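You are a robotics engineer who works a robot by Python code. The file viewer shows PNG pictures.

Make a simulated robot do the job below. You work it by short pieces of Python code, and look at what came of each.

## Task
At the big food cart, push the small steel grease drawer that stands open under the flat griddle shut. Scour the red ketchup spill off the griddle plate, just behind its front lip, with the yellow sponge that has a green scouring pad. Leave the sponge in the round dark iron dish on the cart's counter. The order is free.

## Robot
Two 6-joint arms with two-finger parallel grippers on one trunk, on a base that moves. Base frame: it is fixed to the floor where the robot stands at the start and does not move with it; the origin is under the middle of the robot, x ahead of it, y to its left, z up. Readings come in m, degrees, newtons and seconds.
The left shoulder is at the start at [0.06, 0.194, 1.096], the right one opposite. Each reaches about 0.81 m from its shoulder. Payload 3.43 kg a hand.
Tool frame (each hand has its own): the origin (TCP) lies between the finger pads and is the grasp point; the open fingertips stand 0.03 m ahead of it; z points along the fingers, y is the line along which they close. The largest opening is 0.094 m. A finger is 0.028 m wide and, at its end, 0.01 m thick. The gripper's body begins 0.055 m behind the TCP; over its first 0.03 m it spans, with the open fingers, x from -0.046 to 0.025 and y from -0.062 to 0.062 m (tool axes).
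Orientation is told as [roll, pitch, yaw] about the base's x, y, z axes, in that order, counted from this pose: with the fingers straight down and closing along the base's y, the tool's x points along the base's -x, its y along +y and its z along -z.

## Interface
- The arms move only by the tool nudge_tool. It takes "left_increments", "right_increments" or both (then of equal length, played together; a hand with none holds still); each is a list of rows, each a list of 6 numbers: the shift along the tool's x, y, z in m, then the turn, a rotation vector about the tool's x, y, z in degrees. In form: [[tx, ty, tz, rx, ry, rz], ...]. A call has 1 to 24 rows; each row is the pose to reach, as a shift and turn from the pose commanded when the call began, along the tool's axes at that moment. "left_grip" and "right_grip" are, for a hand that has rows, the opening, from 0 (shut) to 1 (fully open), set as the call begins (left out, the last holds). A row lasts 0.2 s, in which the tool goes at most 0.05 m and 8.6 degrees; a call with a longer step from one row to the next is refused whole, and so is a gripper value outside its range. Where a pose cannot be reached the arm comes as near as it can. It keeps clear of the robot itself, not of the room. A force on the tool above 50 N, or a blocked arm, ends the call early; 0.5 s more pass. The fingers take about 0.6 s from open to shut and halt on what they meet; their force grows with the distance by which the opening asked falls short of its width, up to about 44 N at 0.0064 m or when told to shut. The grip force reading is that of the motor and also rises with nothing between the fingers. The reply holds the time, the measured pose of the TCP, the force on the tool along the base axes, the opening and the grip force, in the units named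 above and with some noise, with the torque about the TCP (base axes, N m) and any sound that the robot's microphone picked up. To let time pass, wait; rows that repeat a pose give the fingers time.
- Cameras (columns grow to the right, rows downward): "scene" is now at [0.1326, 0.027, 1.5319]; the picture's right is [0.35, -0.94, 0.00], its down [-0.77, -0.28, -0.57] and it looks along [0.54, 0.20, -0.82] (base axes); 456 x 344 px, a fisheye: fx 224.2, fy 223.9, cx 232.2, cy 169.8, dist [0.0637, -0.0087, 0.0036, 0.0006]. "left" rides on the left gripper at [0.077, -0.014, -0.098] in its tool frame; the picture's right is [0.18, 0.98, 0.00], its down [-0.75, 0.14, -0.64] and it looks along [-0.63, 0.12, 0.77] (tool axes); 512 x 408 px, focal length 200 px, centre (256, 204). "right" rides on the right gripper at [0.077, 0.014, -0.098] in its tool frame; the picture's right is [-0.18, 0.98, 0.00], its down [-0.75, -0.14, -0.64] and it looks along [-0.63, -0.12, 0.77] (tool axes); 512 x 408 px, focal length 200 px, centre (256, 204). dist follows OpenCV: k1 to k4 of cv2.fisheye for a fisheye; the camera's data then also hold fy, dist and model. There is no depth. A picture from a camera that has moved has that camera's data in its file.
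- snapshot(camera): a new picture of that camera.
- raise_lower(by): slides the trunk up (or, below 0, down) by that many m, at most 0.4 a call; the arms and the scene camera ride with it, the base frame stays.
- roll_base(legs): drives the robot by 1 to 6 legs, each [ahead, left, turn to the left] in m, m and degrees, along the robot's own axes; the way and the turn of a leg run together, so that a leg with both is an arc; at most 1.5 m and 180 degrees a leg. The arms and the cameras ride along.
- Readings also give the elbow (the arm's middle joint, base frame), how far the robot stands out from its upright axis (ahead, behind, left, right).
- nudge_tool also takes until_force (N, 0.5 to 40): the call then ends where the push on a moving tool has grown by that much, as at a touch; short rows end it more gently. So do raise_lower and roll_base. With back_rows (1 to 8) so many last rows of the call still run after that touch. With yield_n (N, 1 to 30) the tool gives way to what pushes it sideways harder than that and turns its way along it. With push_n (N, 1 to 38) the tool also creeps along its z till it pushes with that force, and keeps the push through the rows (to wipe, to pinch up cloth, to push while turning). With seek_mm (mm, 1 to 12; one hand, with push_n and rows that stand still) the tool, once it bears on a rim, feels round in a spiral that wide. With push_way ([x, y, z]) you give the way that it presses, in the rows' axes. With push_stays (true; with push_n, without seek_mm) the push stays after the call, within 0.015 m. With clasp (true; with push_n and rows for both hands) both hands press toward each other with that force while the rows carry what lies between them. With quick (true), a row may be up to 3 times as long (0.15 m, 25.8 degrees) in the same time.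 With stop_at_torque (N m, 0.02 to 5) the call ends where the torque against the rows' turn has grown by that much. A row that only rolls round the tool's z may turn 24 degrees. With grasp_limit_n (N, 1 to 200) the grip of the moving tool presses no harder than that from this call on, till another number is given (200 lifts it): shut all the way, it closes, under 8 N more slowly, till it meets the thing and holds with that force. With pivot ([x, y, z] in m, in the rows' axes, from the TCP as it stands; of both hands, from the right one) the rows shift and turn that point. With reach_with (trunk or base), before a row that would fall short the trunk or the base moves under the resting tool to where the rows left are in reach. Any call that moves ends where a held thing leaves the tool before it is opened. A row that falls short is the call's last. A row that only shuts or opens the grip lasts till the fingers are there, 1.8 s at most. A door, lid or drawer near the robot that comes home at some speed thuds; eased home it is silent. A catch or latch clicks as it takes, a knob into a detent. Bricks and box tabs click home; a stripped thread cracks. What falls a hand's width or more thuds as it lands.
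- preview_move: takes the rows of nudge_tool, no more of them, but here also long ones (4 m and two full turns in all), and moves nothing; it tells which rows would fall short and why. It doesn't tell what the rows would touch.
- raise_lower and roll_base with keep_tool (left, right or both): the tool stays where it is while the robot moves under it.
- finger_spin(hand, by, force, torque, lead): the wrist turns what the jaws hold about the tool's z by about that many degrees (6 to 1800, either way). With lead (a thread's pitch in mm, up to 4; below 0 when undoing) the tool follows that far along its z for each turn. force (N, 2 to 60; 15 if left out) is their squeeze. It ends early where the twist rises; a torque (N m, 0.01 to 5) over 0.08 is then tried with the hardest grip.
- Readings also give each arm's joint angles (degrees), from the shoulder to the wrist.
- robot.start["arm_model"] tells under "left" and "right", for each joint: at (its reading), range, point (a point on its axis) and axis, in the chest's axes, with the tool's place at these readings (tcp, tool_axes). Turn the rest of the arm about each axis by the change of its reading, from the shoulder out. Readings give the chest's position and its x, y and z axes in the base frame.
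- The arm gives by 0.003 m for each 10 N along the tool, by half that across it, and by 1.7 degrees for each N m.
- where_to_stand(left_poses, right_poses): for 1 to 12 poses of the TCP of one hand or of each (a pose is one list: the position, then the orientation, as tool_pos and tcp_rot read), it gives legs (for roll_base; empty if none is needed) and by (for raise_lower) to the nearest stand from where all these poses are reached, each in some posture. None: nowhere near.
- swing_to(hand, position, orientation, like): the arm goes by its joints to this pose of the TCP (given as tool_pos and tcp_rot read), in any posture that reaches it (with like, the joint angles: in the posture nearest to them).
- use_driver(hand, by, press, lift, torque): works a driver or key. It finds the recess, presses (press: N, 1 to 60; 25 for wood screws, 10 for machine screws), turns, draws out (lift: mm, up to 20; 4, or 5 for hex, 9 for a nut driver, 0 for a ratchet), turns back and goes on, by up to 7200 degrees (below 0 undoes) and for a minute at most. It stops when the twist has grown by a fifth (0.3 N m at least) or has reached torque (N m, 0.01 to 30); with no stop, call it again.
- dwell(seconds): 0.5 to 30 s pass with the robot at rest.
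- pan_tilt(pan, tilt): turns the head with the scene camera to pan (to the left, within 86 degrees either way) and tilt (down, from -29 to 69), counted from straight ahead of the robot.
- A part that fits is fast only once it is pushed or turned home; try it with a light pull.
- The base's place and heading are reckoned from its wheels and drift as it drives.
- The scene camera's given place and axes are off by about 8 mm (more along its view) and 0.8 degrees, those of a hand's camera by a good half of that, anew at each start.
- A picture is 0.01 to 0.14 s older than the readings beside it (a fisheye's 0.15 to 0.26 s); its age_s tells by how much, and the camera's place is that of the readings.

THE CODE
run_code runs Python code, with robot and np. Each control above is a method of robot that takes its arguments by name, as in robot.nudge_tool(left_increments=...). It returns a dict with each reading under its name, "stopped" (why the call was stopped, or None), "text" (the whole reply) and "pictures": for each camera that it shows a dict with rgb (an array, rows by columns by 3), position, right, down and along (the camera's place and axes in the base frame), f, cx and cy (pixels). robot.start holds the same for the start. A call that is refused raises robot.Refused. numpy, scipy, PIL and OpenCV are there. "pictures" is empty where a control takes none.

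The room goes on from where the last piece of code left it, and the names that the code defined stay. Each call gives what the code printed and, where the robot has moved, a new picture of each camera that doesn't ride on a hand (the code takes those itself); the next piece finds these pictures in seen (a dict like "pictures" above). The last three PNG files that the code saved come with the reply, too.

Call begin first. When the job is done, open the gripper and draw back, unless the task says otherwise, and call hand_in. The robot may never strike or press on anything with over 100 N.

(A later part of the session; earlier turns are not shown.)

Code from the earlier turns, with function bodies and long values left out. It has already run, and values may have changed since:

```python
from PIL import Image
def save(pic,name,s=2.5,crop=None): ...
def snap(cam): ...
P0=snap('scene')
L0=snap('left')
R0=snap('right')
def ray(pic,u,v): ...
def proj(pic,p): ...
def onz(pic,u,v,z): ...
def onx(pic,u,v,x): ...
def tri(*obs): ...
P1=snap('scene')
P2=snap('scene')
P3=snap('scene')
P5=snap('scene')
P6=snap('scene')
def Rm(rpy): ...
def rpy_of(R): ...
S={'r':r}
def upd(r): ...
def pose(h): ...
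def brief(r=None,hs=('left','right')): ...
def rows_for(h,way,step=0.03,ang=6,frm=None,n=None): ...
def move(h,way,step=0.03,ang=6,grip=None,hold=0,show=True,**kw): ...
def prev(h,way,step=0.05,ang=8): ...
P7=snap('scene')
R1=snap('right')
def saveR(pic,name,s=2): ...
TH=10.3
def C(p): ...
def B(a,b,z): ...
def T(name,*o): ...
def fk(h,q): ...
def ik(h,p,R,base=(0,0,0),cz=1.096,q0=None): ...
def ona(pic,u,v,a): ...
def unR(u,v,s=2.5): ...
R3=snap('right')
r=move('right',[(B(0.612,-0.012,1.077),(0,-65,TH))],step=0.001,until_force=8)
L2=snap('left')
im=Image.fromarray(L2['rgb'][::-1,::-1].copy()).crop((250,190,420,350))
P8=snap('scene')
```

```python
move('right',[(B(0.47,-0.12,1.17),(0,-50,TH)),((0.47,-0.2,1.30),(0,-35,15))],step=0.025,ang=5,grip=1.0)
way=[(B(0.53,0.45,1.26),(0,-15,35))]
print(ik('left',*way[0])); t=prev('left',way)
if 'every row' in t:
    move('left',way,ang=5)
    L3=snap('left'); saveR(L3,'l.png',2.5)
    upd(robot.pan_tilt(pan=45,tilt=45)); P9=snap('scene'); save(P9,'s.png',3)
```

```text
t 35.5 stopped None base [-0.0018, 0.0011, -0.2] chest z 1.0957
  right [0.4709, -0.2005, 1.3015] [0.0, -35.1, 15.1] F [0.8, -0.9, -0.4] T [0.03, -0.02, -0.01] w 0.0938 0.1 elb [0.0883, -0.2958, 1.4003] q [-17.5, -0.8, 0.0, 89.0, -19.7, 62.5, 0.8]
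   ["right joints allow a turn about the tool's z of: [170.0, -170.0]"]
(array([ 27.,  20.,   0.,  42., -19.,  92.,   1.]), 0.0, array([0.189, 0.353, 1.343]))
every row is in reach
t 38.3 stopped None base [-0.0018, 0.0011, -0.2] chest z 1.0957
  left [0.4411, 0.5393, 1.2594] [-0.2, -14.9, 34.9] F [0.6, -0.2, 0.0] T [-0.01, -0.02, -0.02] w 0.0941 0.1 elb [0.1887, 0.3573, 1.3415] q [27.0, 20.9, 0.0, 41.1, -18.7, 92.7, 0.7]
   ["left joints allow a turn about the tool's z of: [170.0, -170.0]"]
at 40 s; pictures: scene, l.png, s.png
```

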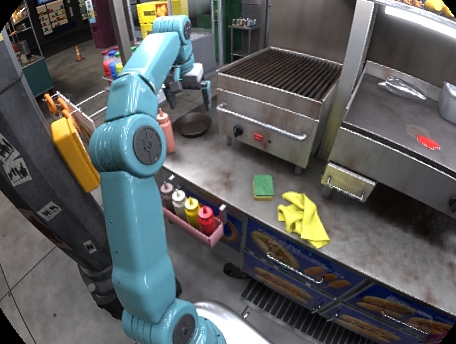

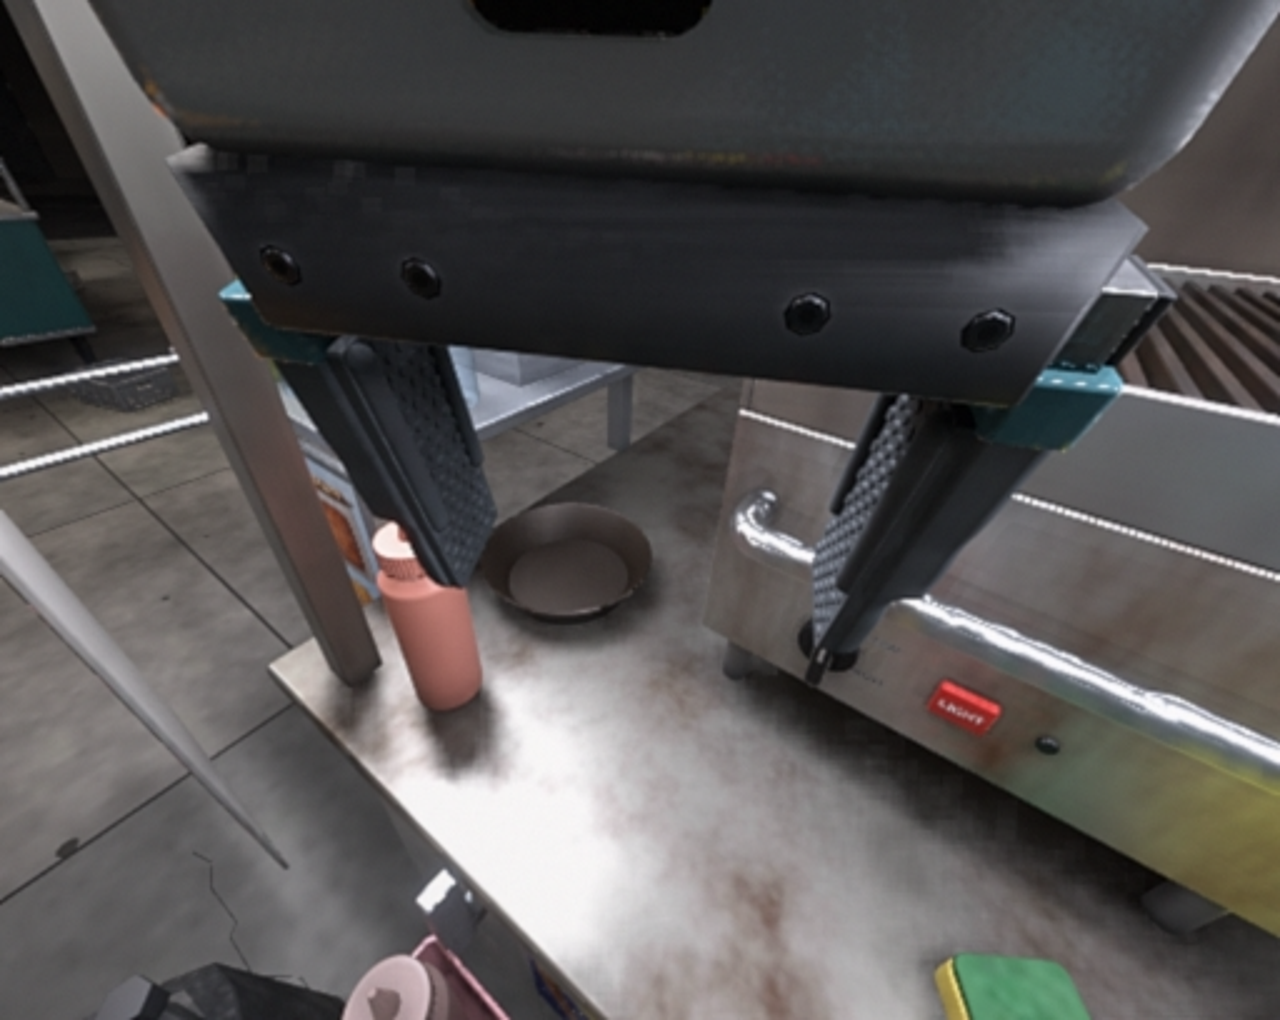

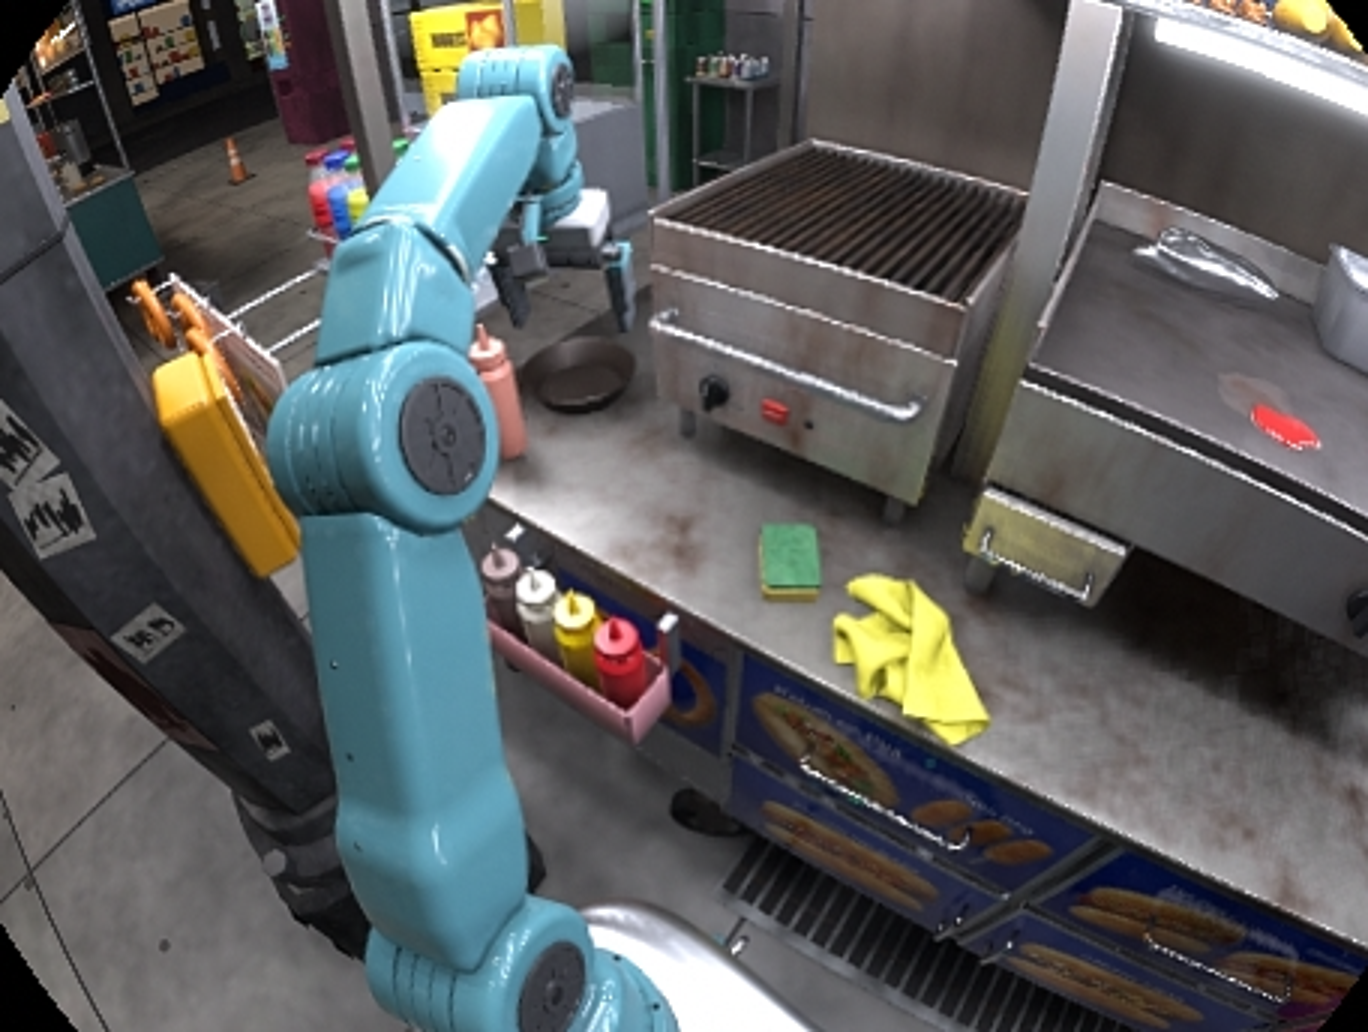

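```python
def uR(P,u,v,s=2.5):
    a,b=unR(u,v,s); return (P,a,b,1)
T('dish floor',uR(L3,568,577),(P9,578,383,3))
for z in (0.96,0.97,0.98):
    print(z,'rim L3',[C(onz(L3,*unR(u,v),z))[:2] for u,v in((652,555),(575,503),(483,560),(560,613))])
    print(z,'rim P9',[C(onz(P9,u/3,v/3,z))[:2] for u,v in((636,365),(585,337),(520,378),(575,405))])
print('floor',[C(onz(L3,*unR(u,v),0.936))[:2] for u,v in((628,575),(570,540),(509,580))])
T('grill BL',uR(L3,705,625),(P9,657,393,3))
T('grill handle L',uR(L3,742,530),(P9,655,325,3))
T('switch',uR(L3,965,707),(P9,775,411,3))
T('bottle top',uR(L3,402,545),(P9,486,350,3))
T('sponge L',uR(L3,953,954),(P9,762,524,3))
T('sponge F',uR(L3,1057,960),(P9,814,523,3))
print('bottle base',C(onz(L3,*unR(448,680),0.93)),'post',C(onz(L3,*unR(352,660),0.93)),'corner',C(onz(L3,*unR(272,665),0.93)))
print('pole foot',[C(onz(P7,u/3,v/3,0.0)) for u,v in((450,1005),(200,880))],[C(onz(P5,u/2.5,v/2.5,0.0)) for u,v in((400,552),)])
T('yellow box bottom',(P9,300,560,3),(P5,449,198,2.5),(P7,50,800,3))
T('sign corner',uR(L3,287,866),(P7,207,849,3))
def redmask(P):
    a=P['rgb'].astype(int); return (a[...,0]>150)&(a[...,0]-a[...,1]>70)&(a[...,0]-a[...,2]>60)
def spill(P,z=1.25,rng=((0.68,0.95),(-0.4,0.0))):
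    vs,us=np.nonzero(redmask(P)); pts=np.array([C(onz(P,u,v,z)) for u,v in zip(us,vs)]).reshape(-1,3)
    k=(pts[:,0]>rng[0][0])&(pts[:,0]<rng[0][1])&(pts[:,1]>rng[1][0])&(pts[:,1]<rng[1][1]); return pts[k]
for P in (P7,P8,P9,P3):
    s=spill(P); print(len(s),s.min(0),s.max(0),s.mean(0))
```

```text
dish floor [0.5843 0.7668 0.9899] cart [0.712  0.65   0.9899] [0.0024, 0.0024]
0.96 rim L3 [array([0.8238, 0.6198]), array([0.8473, 0.7561]), array([0.7005, 0.7622]), array([0.6941, 0.6428])]
0.96 rim P9 [array([0.8307, 0.6398]), array([0.8528, 0.7702]), array([0.7003, 0.7735]), array([0.6944, 0.6477])]
0.97 rim L3 [array([0.8137, 0.6139]), array([0.8366, 0.7465]), array([0.6937, 0.7524]), array([0.6875, 0.6362])]
0.97 rim P9 [array([0.8188, 0.6296]), array([0.8405, 0.7578]), array([0.6906, 0.761 ]), array([0.6848, 0.6373])]
0.98 rim L3 [array([0.8036, 0.6079]), array([0.8259, 0.7369]), array([0.6869, 0.7427]), array([0.6809, 0.6297])]
0.98 rim P9 [array([0.8069, 0.6194]), array([0.8282, 0.7453]), array([0.6809, 0.7485]), array([0.6752, 0.627 ])]
floor [array([0.8012, 0.6363]), array([0.8079, 0.7309]), array([0.712, 0.737])]
grill BL [0.6013 0.6122 1.0377] cart [0.7011 0.4948 1.0377] [0.0006, 0.0006]
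grill handle L [0.5795 0.5859 1.1584] cart [0.6749 0.4728 1.1584] [0.0002, 0.0002]
switch [0.6409 0.4483 1.0732] cart [0.7107 0.3265 1.0732] [0.0001, 0.0001]
bottle top [0.4454 0.76   1.1125] cart [0.5741 0.6681 1.1125] [0.0007, 0.0007]
sponge L [0.5646 0.3937 0.9777] cart [0.6259 0.2864 0.9777] [0.0007, 0.0007]
sponge F [0.6069 0.3505 0.9778] cart [0.6598 0.2363 0.9778] [0.0011, 0.0011]
bottle base [0.5902 0.688  0.93  ] post [0.5506 0.7771 0.93  ] corner [0.5039 0.8291 0.93  ]
pole foot [array([0.2574, 0.5291, 0.    ]), array([ 0.3734,  1.2657, -0.    ])] [array([-0.1489,  0.6523,  0.    ])]
yellow box bottom [0.1221 0.6201 1.0859] cart [0.231  0.5883 1.0859] [0.0021, 0.0076, 0.0055]
sign corner [0.2083 1.1496 0.2323] cart [0.4105 1.0938 0.2323] [0.0017, 0.0017]
166 [ 0.7526 -0.2287  1.25  ] [ 0.816 -0.154  1.25 ] [ 0.7858 -0.1884  1.25  ]
166 [ 0.7511 -0.2282  1.25  ] [ 0.8139 -0.1524  1.25  ] [ 0.7826 -0.188   1.25  ]
172 [ 0.7529 -0.2231  1.25  ] [ 0.8154 -0.1492  1.25  ] [ 0.7857 -0.185   1.25  ]
172 [ 0.7512 -0.2336  1.25  ] [ 0.8118 -0.1583  1.25  ] [ 0.7821 -0.1943  1.25  ]
at 40 s; pictures: none, as the robot has not moved
```

```python
def bs(a,b,h): p=B(a,b,0); return (p[0],p[1],TH+h)
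qL=[10,30,0,60,0,60,0]; qR=[-10,30,0,60,0,60,0]
for tilt in (20,30,40):
    for h,base,yaw,q0 in (('right',bs(0.14,0,0),0,qR),('right',bs(0.11,0.0,15),0,qR),('left',bs(0.14,-0.1,0),-25,qL),('left',bs(0.11,-0.1,-20),-25,qL),('left',bs(0.09,-0.08,-35),-25,qL)):
        print(tilt,h,np.round(base,2),[ik(h,B(0.785,b,1.28),(0,-tilt,TH+yaw),base,1.155,q0)[:2] for b in (-0.13,-0.25)])
for tilt in (20,30,40):
    print('dish',tilt,[ik('left',B(0.745,0.675,0.97),(0,-tilt,TH+35),bs(0.12,b,h),1.05,qL)[:2] for b,h in ((0,0),(0.1,0),(0.15,0))])
for h,yaw in (('right',0),('left',-25)):
  for tilt in (0,30):
    ps=[list(map(float,B(0.785,b,1.28)))+[0,-tilt,TH+yaw] for b in (-0.13,-0.25)]
    print(h,tilt,robot.where_to_stand(**{h+'_poses':ps})['text'])
```

```text
20 right [ 0.14  0.03 10.3 ] [(array([-18.,  57.,   0.,  13., -25.,  94.,   9.]), 0.0008), (array([ -6.,  52.,   0.,  13., -21.,  94.,  -3.]), 0.0006)]
20 right [ 0.11  0.02 25.3 ] [(array([ -3.,  39.,   0.,  38., -25.,  85.,  13.]), 0.0), (array([ 10.,  36.,   0.,  34., -20.,  86.,  -1.]), 0.0)]
20 left [ 0.16 -0.07 10.3 ] [(array([-29.,  62.,   0.,  13., -19.,  85.,  -2.]), 0.007), (array([-38.,  68.,   0.,  13., -21.,  72.,   8.]), 0.0162)]
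20 left [ 0.13 -0.08 -9.7 ] [(array([-11.,  54.,   0.,  13., -21.,  95.,  -3.]), 0.0001), (array([-20.,  59.,   0.,  13., -24.,  83.,   7.]), 0.0083)]
20 left [  0.1   -0.06 -24.7 ] [(array([  4.,  34.,   0.,  42., -21.,  82.,   1.]), 0.0), (array([ -6.,  53.,   0.,  13., -25.,  89.,   7.]), 0.0043)]
30 right [ 0.14  0.03 10.3 ] [(array([-19.,  39.,   0.,  51., -28.,  68.,  19.]), 0.0), (array([ -6.,  34.,   0.,  51., -22.,  67.,   4.]), 0.0)]
30 right [ 0.11  0.02 25.3 ] [(array([ -4.,  28.,   0.,  60., -30.,  65.,  19.]), 0.0), (array([ 11.,  24.,   0.,  58., -21.,  64.,   3.]), 0.0)]
30 left [ 0.16 -0.07 10.3 ] [(array([-29.,  62.,   0.,  13., -18.,  83.,  -2.]), 0.0002), (array([-38.,  68.,   0.,  13., -22.,  70.,   8.]), 0.0093)]
30 left [ 0.13 -0.08 -9.7 ] [(array([-10.,  35.,   0.,  53., -22.,  66.,   4.]), 0.0), (array([-20.,  59.,   0.,  13., -25.,  82.,   8.]), 0.0015)]
30 left [  0.1   -0.06 -24.7 ] [(array([  4.,  24.,   0.,  62., -23.,  63.,   5.]), 0.0), (array([ -7.,  42.,   0.,  37., -27.,  73.,  13.]), 0.0)]
40 right [ 0.14  0.03 10.3 ] [(array([-19.,  31.,   0.,  68., -36.,  51.,  28.]), 0.0), (array([ -6.,  26.,   0.,  68., -26.,  48.,   9.]), 0.0)]
40 right [ 0.11  0.02 25.3 ] [(array([ -4.,  21.,   0.,  75., -38.,  49.,  28.]), 0.0), (array([ 11.,  17.,   0.,  73., -24.,  46.,   6.]), 0.0)]
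40 left [ 0.16 -0.07 10.3 ] [(array([-29.,  44.,   0.,  52., -21.,  53.,   5.]), 0.0), (array([-38.,  68.,   0.,  13., -23.,  68.,   9.]), 0.0024)]
40 left [ 0.13 -0.08 -9.7 ] [(array([-10.,  27.,   0.,  69., -25.,  48.,   9.]), 0.0), (array([-20.,  43.,   0.,  48., -30.,  57.,  18.]), 0.0)]
40 left [  0.1   -0.06 -24.7 ] [(array([  5.,  17.,   0.,  76., -26.,  45.,   9.]), 0.0), (array([ -7.,  32.,   0.,  60., -34.,  53.,  22.]), 0.0)]
dish 20 [(array([ 37.,  63.,   0.,  13., -15.,  53.,  -4.]), 0.0174), (array([ 29.,  63.,   0.,  13., -19.,  70.,   3.]), 0.0034), (array([ 25.,  54.,   0.,  33., -22.,  64.,  12.]), 0.0)]
dish 30 [(array([ 37.,  64.,   0.,  13., -14.,  50.,  -5.]), 0.0103), (array([ 29.,  51.,   0.,  41., -23.,  49.,  10.]), 0.0), (array([ 25.,  44.,   0.,  57., -30.,  43.,  22.]), 0.0)]
dish 40 [(array([ 38.,  64.,   0.,  13., -12.,  47.,  -6.]), 0.0029), (array([ 30.,  43.,   0.,  60., -34.,  29.,  22.]), 0.0), (array([ 25.,  39.,   0.,  71., -48.,  26.,  39.]), 0.0)]
right 0 legs: None
by: None
right 30 legs: [[0.15, 0.0, 0.0], [0.0, 0.0, 60.0]]
by: 0.0
left 0 legs: None
by: None
left 30 legs: [[0.15, -0.075, 0.0], [0.0, 0.0, -60.0]]
by: 0.0
at 40 s; pictures: scene
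```

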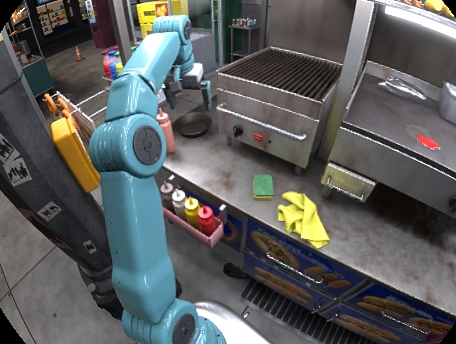

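```python
print('mailbox feet',[C(onz(R0,u/2,v/2,0)) for u,v in((272,72),(262,54),(92,172))])
T('mb foot',(R0,272,72,2),(P6,775,570,2.5))
T('wheel L',(R0,615,8,2),(P6,488,540,2.5),(P7,635,988,3),(L0,394,3,2))
T('wheel R',(R0,392,66,2),(P2,765,984,3),(P0,835,877,3))
T('handle1 Lcorner',(R0,810,180,2),(L0,240,183,2),(P7,620,800,3))
T('handle1 Rcorner',(R0,528,280,2),(P7,798,810,3))
T('low handle',(R0,466,213,2),(P7,829,886,3))
T('door bottom L',(R0,738,118,2),(L0,466,152,2),(P7,577,867,3))
T('rack corner',(L0,524,10,2),(P7,437,828,3))
# look at mailbox with right hand camera
upd(robot.pan_tilt(pan=-65,tilt=50)); P10=snap('scene'); save(P10,'s.png',2.5)
move('right',[((0.36,-0.12,1.33),(0,-15,-40))],ang=5)
R4=snap('right'); save(R4,'r.png',2.5)
```

```text
mailbox feet [array([ 0.1581, -0.5222,  0.    ]), array([ 0.1282, -0.5211,  0.    ]), array([ 0.1502, -1.0562,  0.    ])]
mb foot [ 0.261  -0.5068  0.0125] cart [ 0.1662 -0.5453  0.0125] [0.0272, 0.0272]
wheel L [0.3065 0.1883 0.2597] cart [0.3352 0.1305 0.2597] [0.0168, 0.0275, 0.015, 0.0077]
wheel R [ 0.2995 -0.1994  0.188 ] cart [ 0.259  -0.2497  0.188 ] [0.0077, 0.0201, 0.016]
handle1 Lcorner [0.4421 0.2023 0.7795] cart [0.4711 0.12   0.7795] [0.0053, 0.0024, 0.0045]
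handle1 Rcorner [0.2414 0.0166 1.3398] cart [ 0.2405 -0.0268  1.3398] [0.0023, 0.0023]
low handle [ 0.4609 -0.0756  0.5856] cart [ 0.44   -0.1568  0.5856] [0.0088, 0.0088]
door bottom L [0.4565 0.3273 0.3656] cart [0.5077 0.2404 0.3656] [0.0024, 0.0017, 0.0039]
rack corner [0.3273 0.3817 0.8169] cart [0.3903 0.317  0.8169] [0.0024, 0.0024]
t 44.7 stopped None base [-0.0018, 0.0011, -0.2] chest z 1.0957
  right [0.3619, -0.1199, 1.3289] [-0.2, -15.3, -39.9] F [0.7, 0.2, 0.0] T [0.02, 0.0, -0.01] w 0.0938 0.1 elb [0.1232, -0.2467, 1.4048] q [-43.7, 8.9, 0.0, 76.2, -30.7, 105.4, 75.9]
   ["right joints allow a turn about the tool's z of: [90.0, -240.0]"]
at 45 s; pictures: scene, s.png, r.png
```

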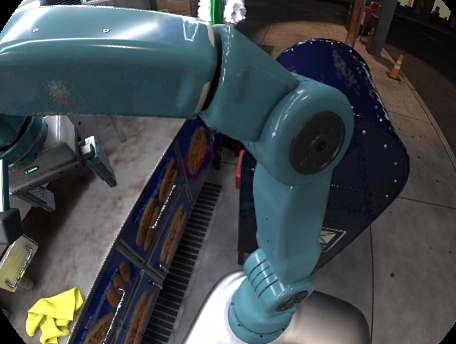

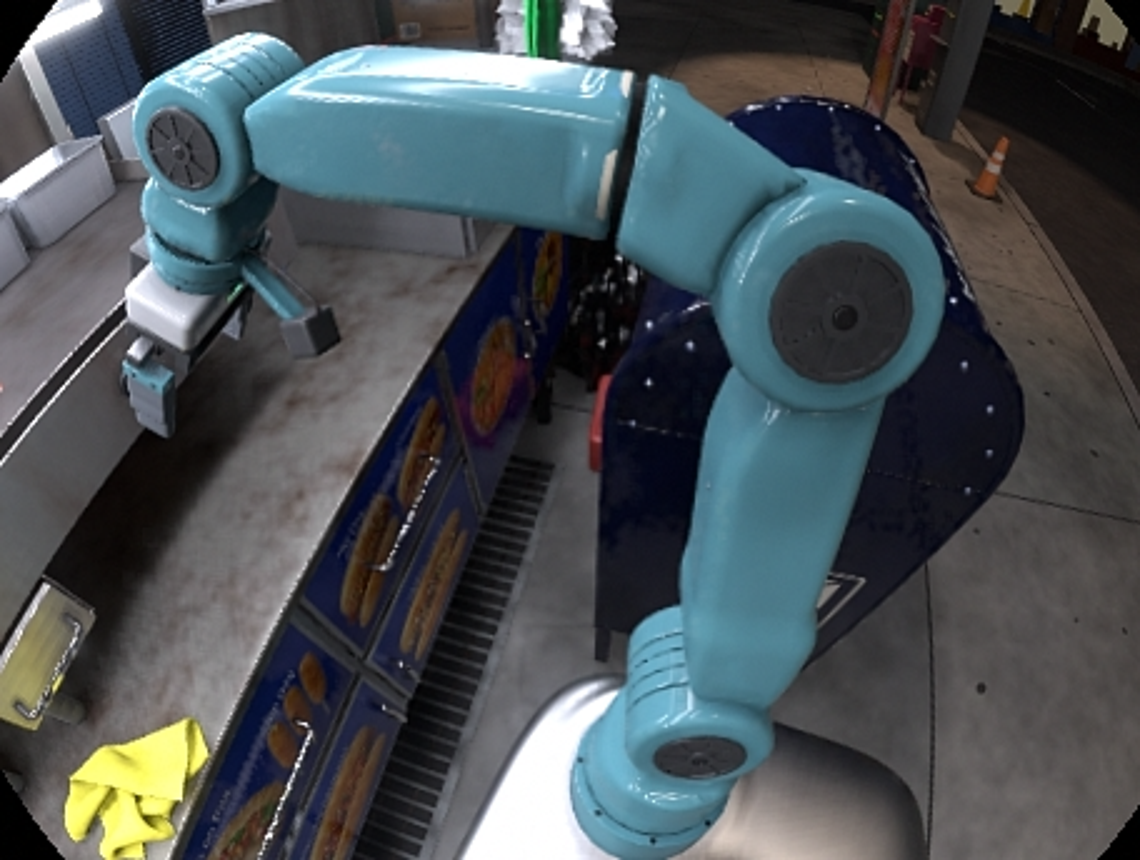

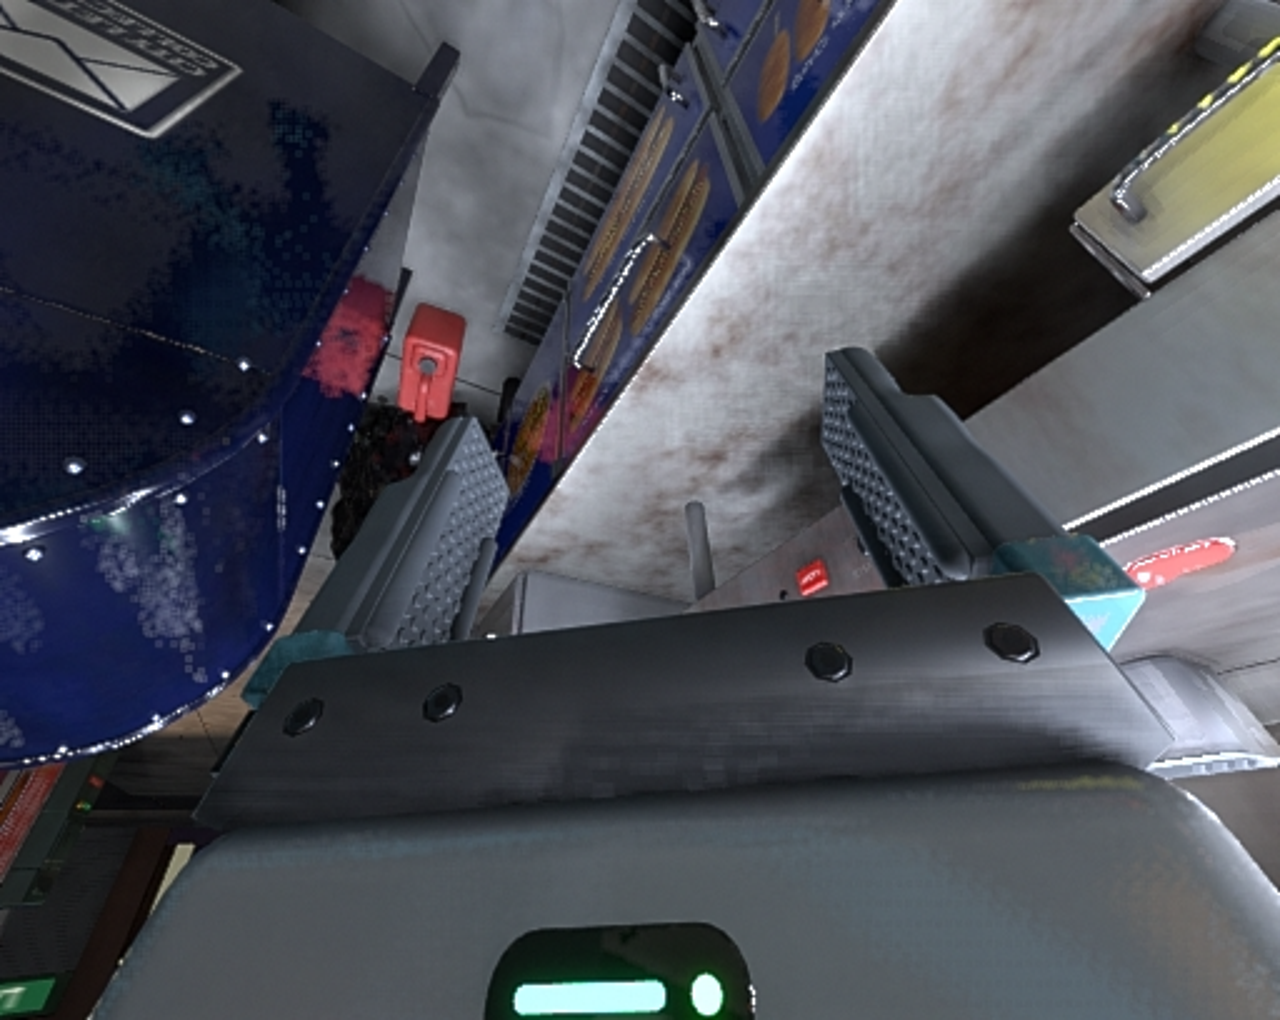

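```python
move('left',[((0.36,0.33,1.22),(0,0,0))],ang=5)
move('right',[((0.36,-0.15,1.25),(0,-10,10))],ang=5)
print(S['r']['stands out'])
upd(robot.roll_base(legs=[[0,0,10.5],[0.14,0.05,0]])); brief()
upd(robot.pan_tilt(pan=5,tilt=55)); P11=snap('scene'); save(P11,'s.png',3)
```

```text
t 46.8 stopped None base [-0.0018, 0.0011, -0.2] chest z 1.0957
  left [0.3591, 0.3267, 1.2184] [0.1, -0.1, 0.2] F [0.2, 0.2, 0.3] T [0.0, 0.01, -0.02] w 0.0941 0.1 elb [0.0791, 0.3038, 1.3961] q [2.1, -2.9, 0.0, 93.4, -20.2, 88.8, -1.6]
   ["left joints allow a turn about the tool's z of: [170.0, -170.0]"]
t 49.5 stopped None base [-0.0018, 0.0011, -0.2] chest z 1.0957
  right [0.3603, -0.1505, 1.2503] [0.4, -9.8, 9.9] F [0.4, -0.4, -0.1] T [0.0, 0.02, 0.02] w 0.0938 0.0 elb [0.0808, -0.2931, 1.3981] q [-30.6, -1.9, 0.0, 98.4, -20.6, 84.5, 21.1]
   ["right joints allow a turn about the tool's z of: [150.0, -190.0]"]
[0.407, 0.312, 0.389, 0.365]
t 54.0 stopped None base [0.1253, 0.0715, 10.4] chest z 1.0954
  left [0.4239, 0.4604, 1.2177] [-0.1, 0.1, 10.8] F [-0.6, 0.5, -0.2] T [-0.02, 0.0, -0.01] w 0.0941 0.2 elb [0.1478, 0.3876, 1.3979] q [2.3, -2.8, 0.0, 93.2, -20.1, 88.8, -1.7]
  right [0.5083, -0.0095, 1.2523] [0.1, -9.8, 20.3] F [0.4, -0.3, -0.4] T [-0.04, 0.03, -0.04] w 0.0938 0.0 elb [0.2628, -0.1996, 1.3998] q [-30.7, -1.9, 0.0, 98.3, -20.6, 84.6, 21.3]
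at 56 s; pictures: scene, s.png
```

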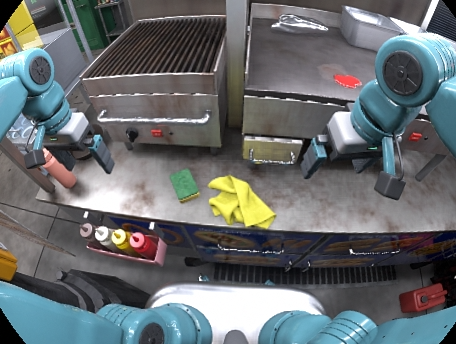

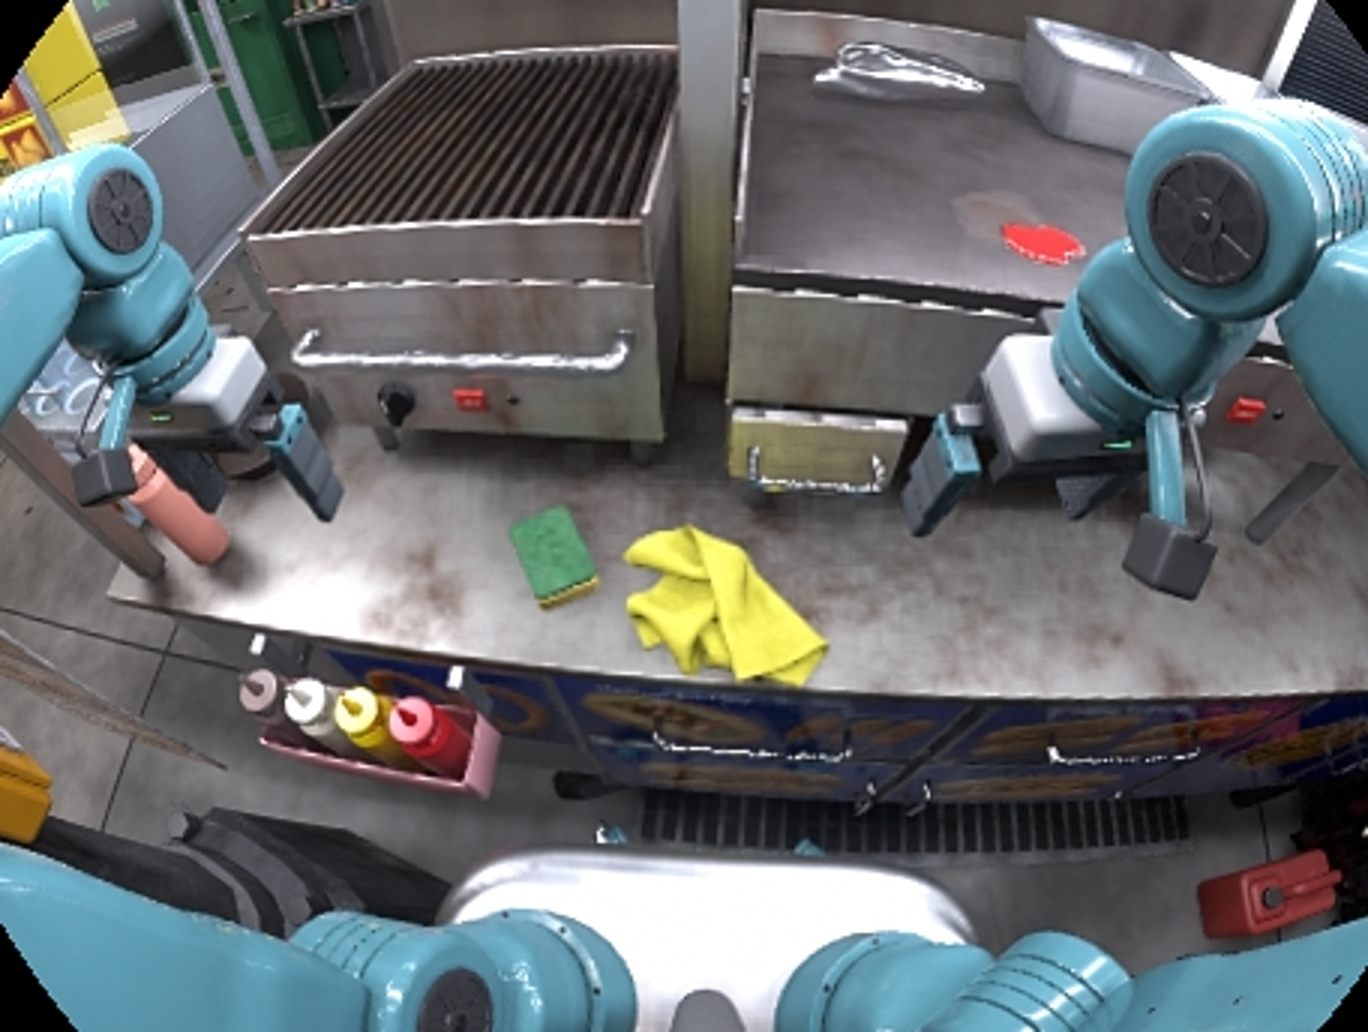

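```python
cs=np.array([C(onz(P11,u/3,v/3,0.965)) for u,v in((508,526),(563,503),(597,574),(537,600))]); print(cs,cs.mean(0))
ax=(cs[0]+cs[1]-cs[2]-cs[3])/2; print('len',np.linalg.norm(ax),'ang',np.degrees(np.arctan2(ax[1],ax[0])))
print('cloth tip',C(onz(P11,624/3,556/3,0.95)))
T('spill',(P11,1043,243,3),(P7,931,327,3),(R1,770,558,2.5))
move('left',[(B(0.45,0.41,1.25),(0,0,TH))],ang=5)
way=[(B(0.52,0.05,1.17),(0,-25,TH+25)),(B(0.565,0.205,1.07),(0,-30,TH+31))]
t=prev('right',way+[(B(0.605,0.23,0.968),None)])
bp=S['r']['robot x, y, heading']
print(ik('right',*way[1],bp),ik('right',B(0.605,0.23,0.968),way[1][1],bp))
```

```text
[[0.6316 0.2834 0.965 ]
 [0.6657 0.2313 0.965 ]
 [0.5851 0.1807 0.965 ]
 [0.5508 0.2339 0.965 ]] [0.6083 0.2323 0.965 ]
len 0.09496047862137173 ang 31.80711764181098
cloth tip [0.6167 0.1602 0.95  ]
spill [ 0.7802 -0.0468  1.2569] cart [ 0.7593 -0.1855  1.2569] [0.0011, 0.004, 0.0048]
t 56.9 stopped None base [0.1254, 0.0716, 10.4] chest z 1.0954
  left [0.3709, 0.4817, 1.2519] [0.0, -0.2, 10.2] F [0.3, -0.2, 0.3] T [-0.01, 0.01, -0.01] w 0.0941 0.0 elb [0.1077, 0.3773, 1.3947] q [7.0, -9.8, 0.0, 91.4, -19.9, 95.2, -9.7]
   ["left joints allow a turn about the tool's z of: [160.0, -180.0]"]
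right hand would fall short: row 8, 9, 10, 11 (row 8: the arm would meet the robot's body; short by 0.019 m and 1.0 degrees; no clear posture reaches the last pose from here; it does with the base 0.0 m ahead and 0.1 to the left; it does with the tool turned by [20.0, 17.0, 15.0] degrees about the base axes; with reach_with the robot looks for a place from which the rows are in reach)
(array([-50.,  38.,   0., 101., -41.,  33.,  48.]), 0.0, array([ 0.347, -0.002,  1.37 ])) (array([-45.,  54.,   0.,  95., -55.,  25.,  59.]), 0.0, array([0.39 , 0.055, 1.313]))
at 57 s; pictures: scene
```

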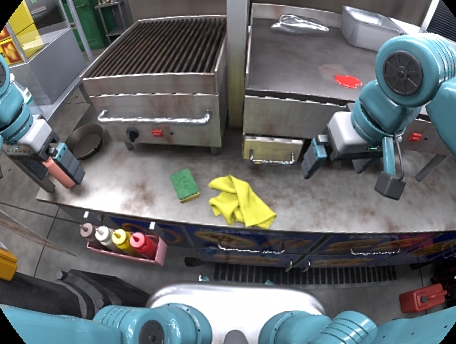

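```python
for base in ((0.136,0.048,0),(0.136,0.10,0),(0.136,0.14,0),(0.11,0.08,12),(0.10,0.05,20)):
    for cz in (1.096,1.0,0.92):
        q1=ik('right',B(0.595,0.224,0.97),(0,-30,TH+32),bs(*base),cz); q2=ik('right',B(0.565,0.205,1.06),(0,-30,TH+32),bs(*base),cz)
        print(base,cz,q1[0],q1[1],q1[0][1]-q1[0][0],q2[0][1]-q2[0][0])
upd(robot.pan_tilt(pan=80,tilt=35)); P12=snap('scene'); save(P12,'s.png',3)
```

```text
(0.136, 0.048, 0) 1.096 [-45.  52.   0.  98. -57.  24.  61.] 0.0 97.0 88.0
(0.136, 0.048, 0) 1.0 [-48.  44.   0.  92. -37.  35.  41.] 0.0 92.0 85.0
(0.136, 0.048, 0) 0.92 [-50.  39.   0.  82. -29.  48.  32.] 0.0 89.0 86.0
(0.136, 0.1, 0) 1.096 [-40.  46.   0. 108. -66.  20.  66.] 0.0 86.0 77.0
(0.136, 0.1, 0) 1.0 [-44.  37.   0. 102. -40.  31.  40.] 0.0 81.0 74.0
(0.136, 0.1, 0) 0.92 [-46.  32.   0.  92. -29.  44.  29.] 0.0 78.0 74.0
(0.136, 0.14, 0) 1.096 [-36.  42.   0. 114. -74.  18.  70.] 0.0 78.0 68.0
(0.136, 0.14, 0) 1.0 [-40.  32.   0. 108. -40.  29.  37.] 0.0 72.0 64.0
(0.136, 0.14, 0) 0.92 [-43.  27.   0.  98. -29.  42.  26.] 0.0 70.0 66.0
(0.11, 0.08, 12) 1.096 [-31.  42.   0. 110. -72.  22.  73.] 0.0 73.0 64.0
(0.11, 0.08, 12) 1.0 [-34.  33.   0. 104. -45.  32.  46.] 0.0 67.0 61.0
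(0.11, 0.08, 12) 0.92 [-37.  28.   0.  94. -34.  45.  34.] 0.0 65.0 63.0
(0.1, 0.05, 20) 1.096 [-26.  41.   0. 110. -74.  24.  77.] 0.0 67.0 58.0
(0.1, 0.05, 20) 1.0 [-30.  31.   0. 104. -48.  34.  51.] 0.0 61.0 55.0
(0.1, 0.05, 20) 0.92 [-33.  26.   0.  94. -37.  46.  39.] 0.0 59.0 57.0
at 59 s; pictures: scene, s.png
```

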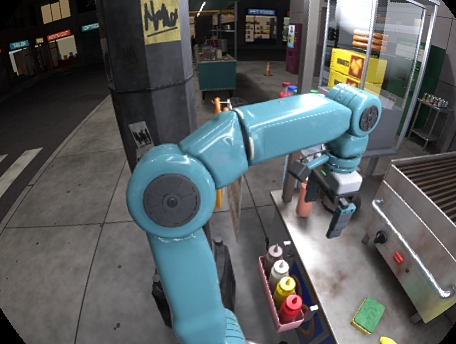

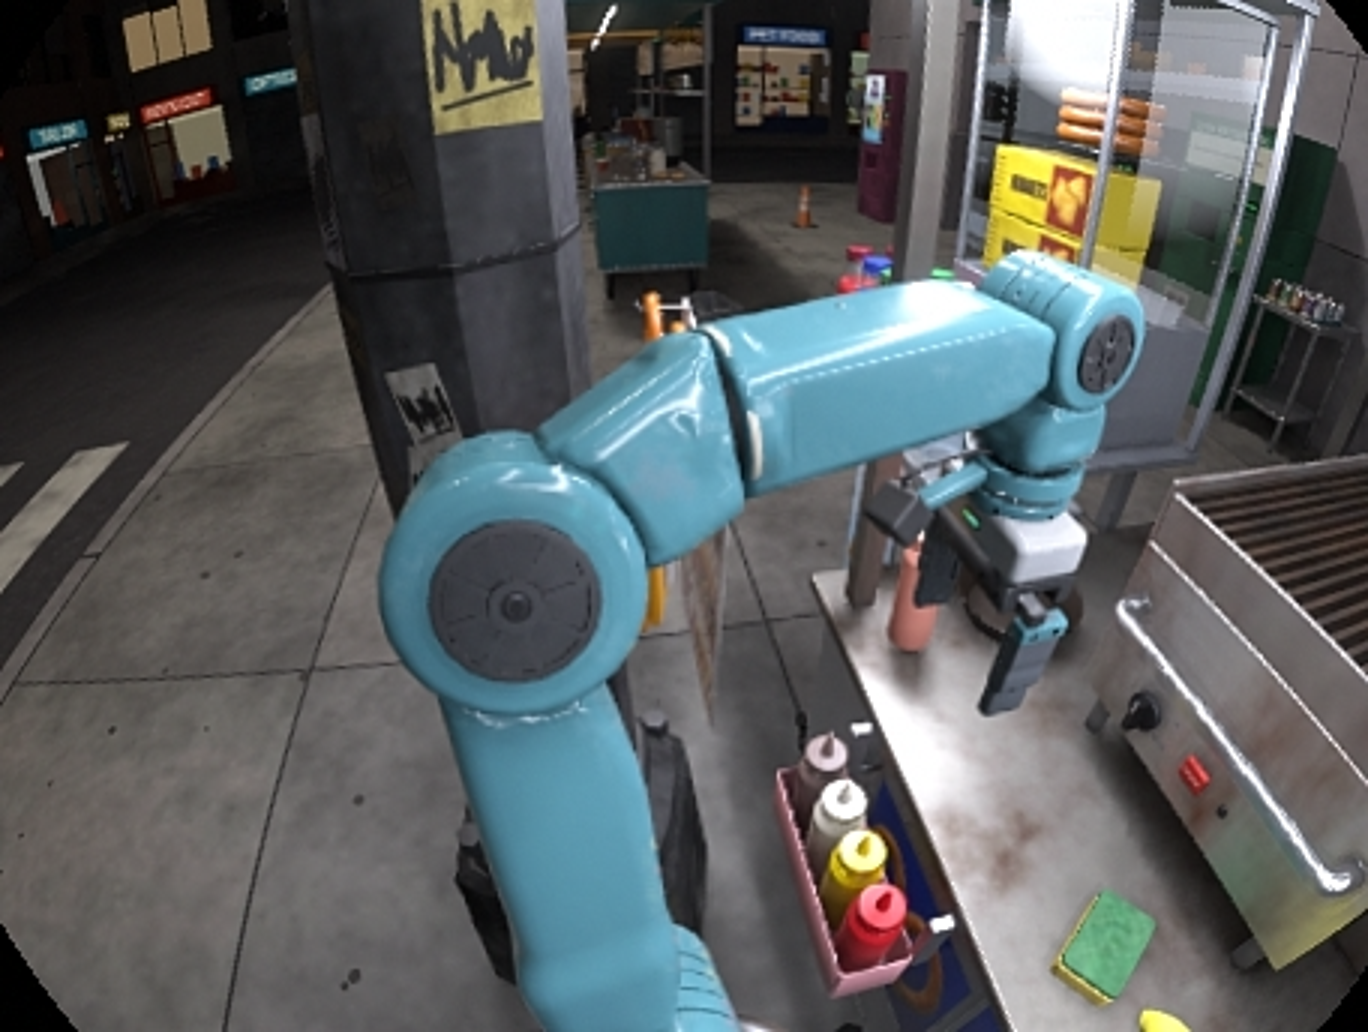

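```python
T('sticker',(P12,541,120,3),(P1,89,128,3))
T('sticker2',(P12,434,362,3),(P1,62,386,3))
T('band',(P12,578,228,3),(P1,143,232,3))
T('ybox',(P11,50,795,3),(P7,50,800,3),(P9,300,560,3))
T('bolt',(P11,181,826,3),(P7,168,887,3),(P12,652,720,3))
print([C(onz(P12,u/3,v/3,0)) for u,v in((706,870),(690,935),(510,985),(455,870))])
print([C(onz(P11,u/3,v/3,0)) for u,v in((452,890),(330,825))],C(onz(P9,543/3,870/3,0)))
for z in (0.2,0.4): print(z,[C(onz(P11,u/3,v/3,z)) for u,v in((215,808),(330,825),(280,915))])
```

```text
sticker [0.0449 0.8016 1.5369] cart [0.1875 0.7807 1.5369] [0.0042, 0.0042]
sticker2 [-0.0474  0.7051  1.349 ] cart [0.0794 0.7022 1.349 ] [0.0014, 0.0014]
band [0.052  0.9177 1.4111] cart [0.2152 0.8936 1.4111] [0.0072, 0.0072]
ybox [0.1208 0.7163 1.004 ] cart [0.2469 0.6832 1.004 ] [0.0014, 0.0013, 0.0013]
bolt [0.0898 1.0023 0.4566] cart [0.2676 0.9701 0.4566] [0.0084, 0.0133, 0.011]
[array([0.3601, 0.8498, 0.    ]), array([0.2947, 0.6921, 0.    ]), array([-0.1172,  0.6214,  0.    ]), array([-0.2516,  0.9227,  0.    ])]
[array([0.281 , 0.5927, 0.    ]), array([0.3635, 0.9265, 0.    ])] [0.2627 0.5505 0.    ]
0.2 [array([0.3183, 1.1099, 0.2   ]), array([0.352 , 0.8128, 0.2   ]), array([0.1438, 0.8769, 0.2   ])]
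0.4 [array([0.3118, 0.9516, 0.4   ]), array([0.3404, 0.6991, 0.4   ]), array([0.1636, 0.7535, 0.4   ])]
at 59 s; pictures: none, as the robot has not moved
```

```python
upd(robot.roll_base(legs=[[0.0,0.105,0]])); brief()
upd(robot.pan_tilt(pan=0,tilt=52)); P13=snap('scene'); save(P13,'s.png',3)
way=[(B(0.52,0.10,1.17),(0,-25,TH+25)),(B(0.562,0.204,1.07),(0,-30,TH+32))]
t=prev('right',way+[(B(0.605,0.23,0.968),None)])
if 'every row' in t:
    move('right',way,step=0.025,ang=5)
    R5=snap('right'); saveR(R5,'r.png',2.5); L5=snap('left'); saveR(L5,'l.png',2.5)
```

```text
t 61.4 stopped None base [0.1103, 0.174, 10.4] chest z 1.0949
  left [0.3501, 0.5846, 1.2526] [0.0, -0.2, 10.3] F [-0.6, -0.6, 0.0] T [0.01, 0.0, 0.0] w 0.0941 0.1 elb [0.0912, 0.4793, 1.3969] q [7.0, -9.8, 0.0, 91.4, -20.0, 95.2, -9.7]
  right [0.4894, 0.0917, 1.2499] [0.2, -10.0, 20.4] F [0.0, 0.2, 0.2] T [-0.03, 0.01, -0.02] w 0.0938 0.0 elb [0.2432, -0.0999, 1.3997] q [-30.7, -1.9, 0.0, 98.4, -20.6, 84.5, 21.3]
every row is in reach
t 66.4 stopped None base [0.1103, 0.174, 10.4] chest z 1.0949
  right [0.5163, 0.3016, 1.0711] [-0.1, -29.9, 42.2] F [0.6, 0.9, 0.1] T [-0.01, -0.05, -0.02] w 0.0938 0.0 elb [0.3201, 0.016, 1.3945] q [-40.0, 23.8, 0.0, 118.0, -43.3, 27.2, 41.0]
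   ["right joints allow a turn about the tool's z of: [130.0, -210.0]"]
at 66 s; pictures: scene, s.png, r.png, l.png
```

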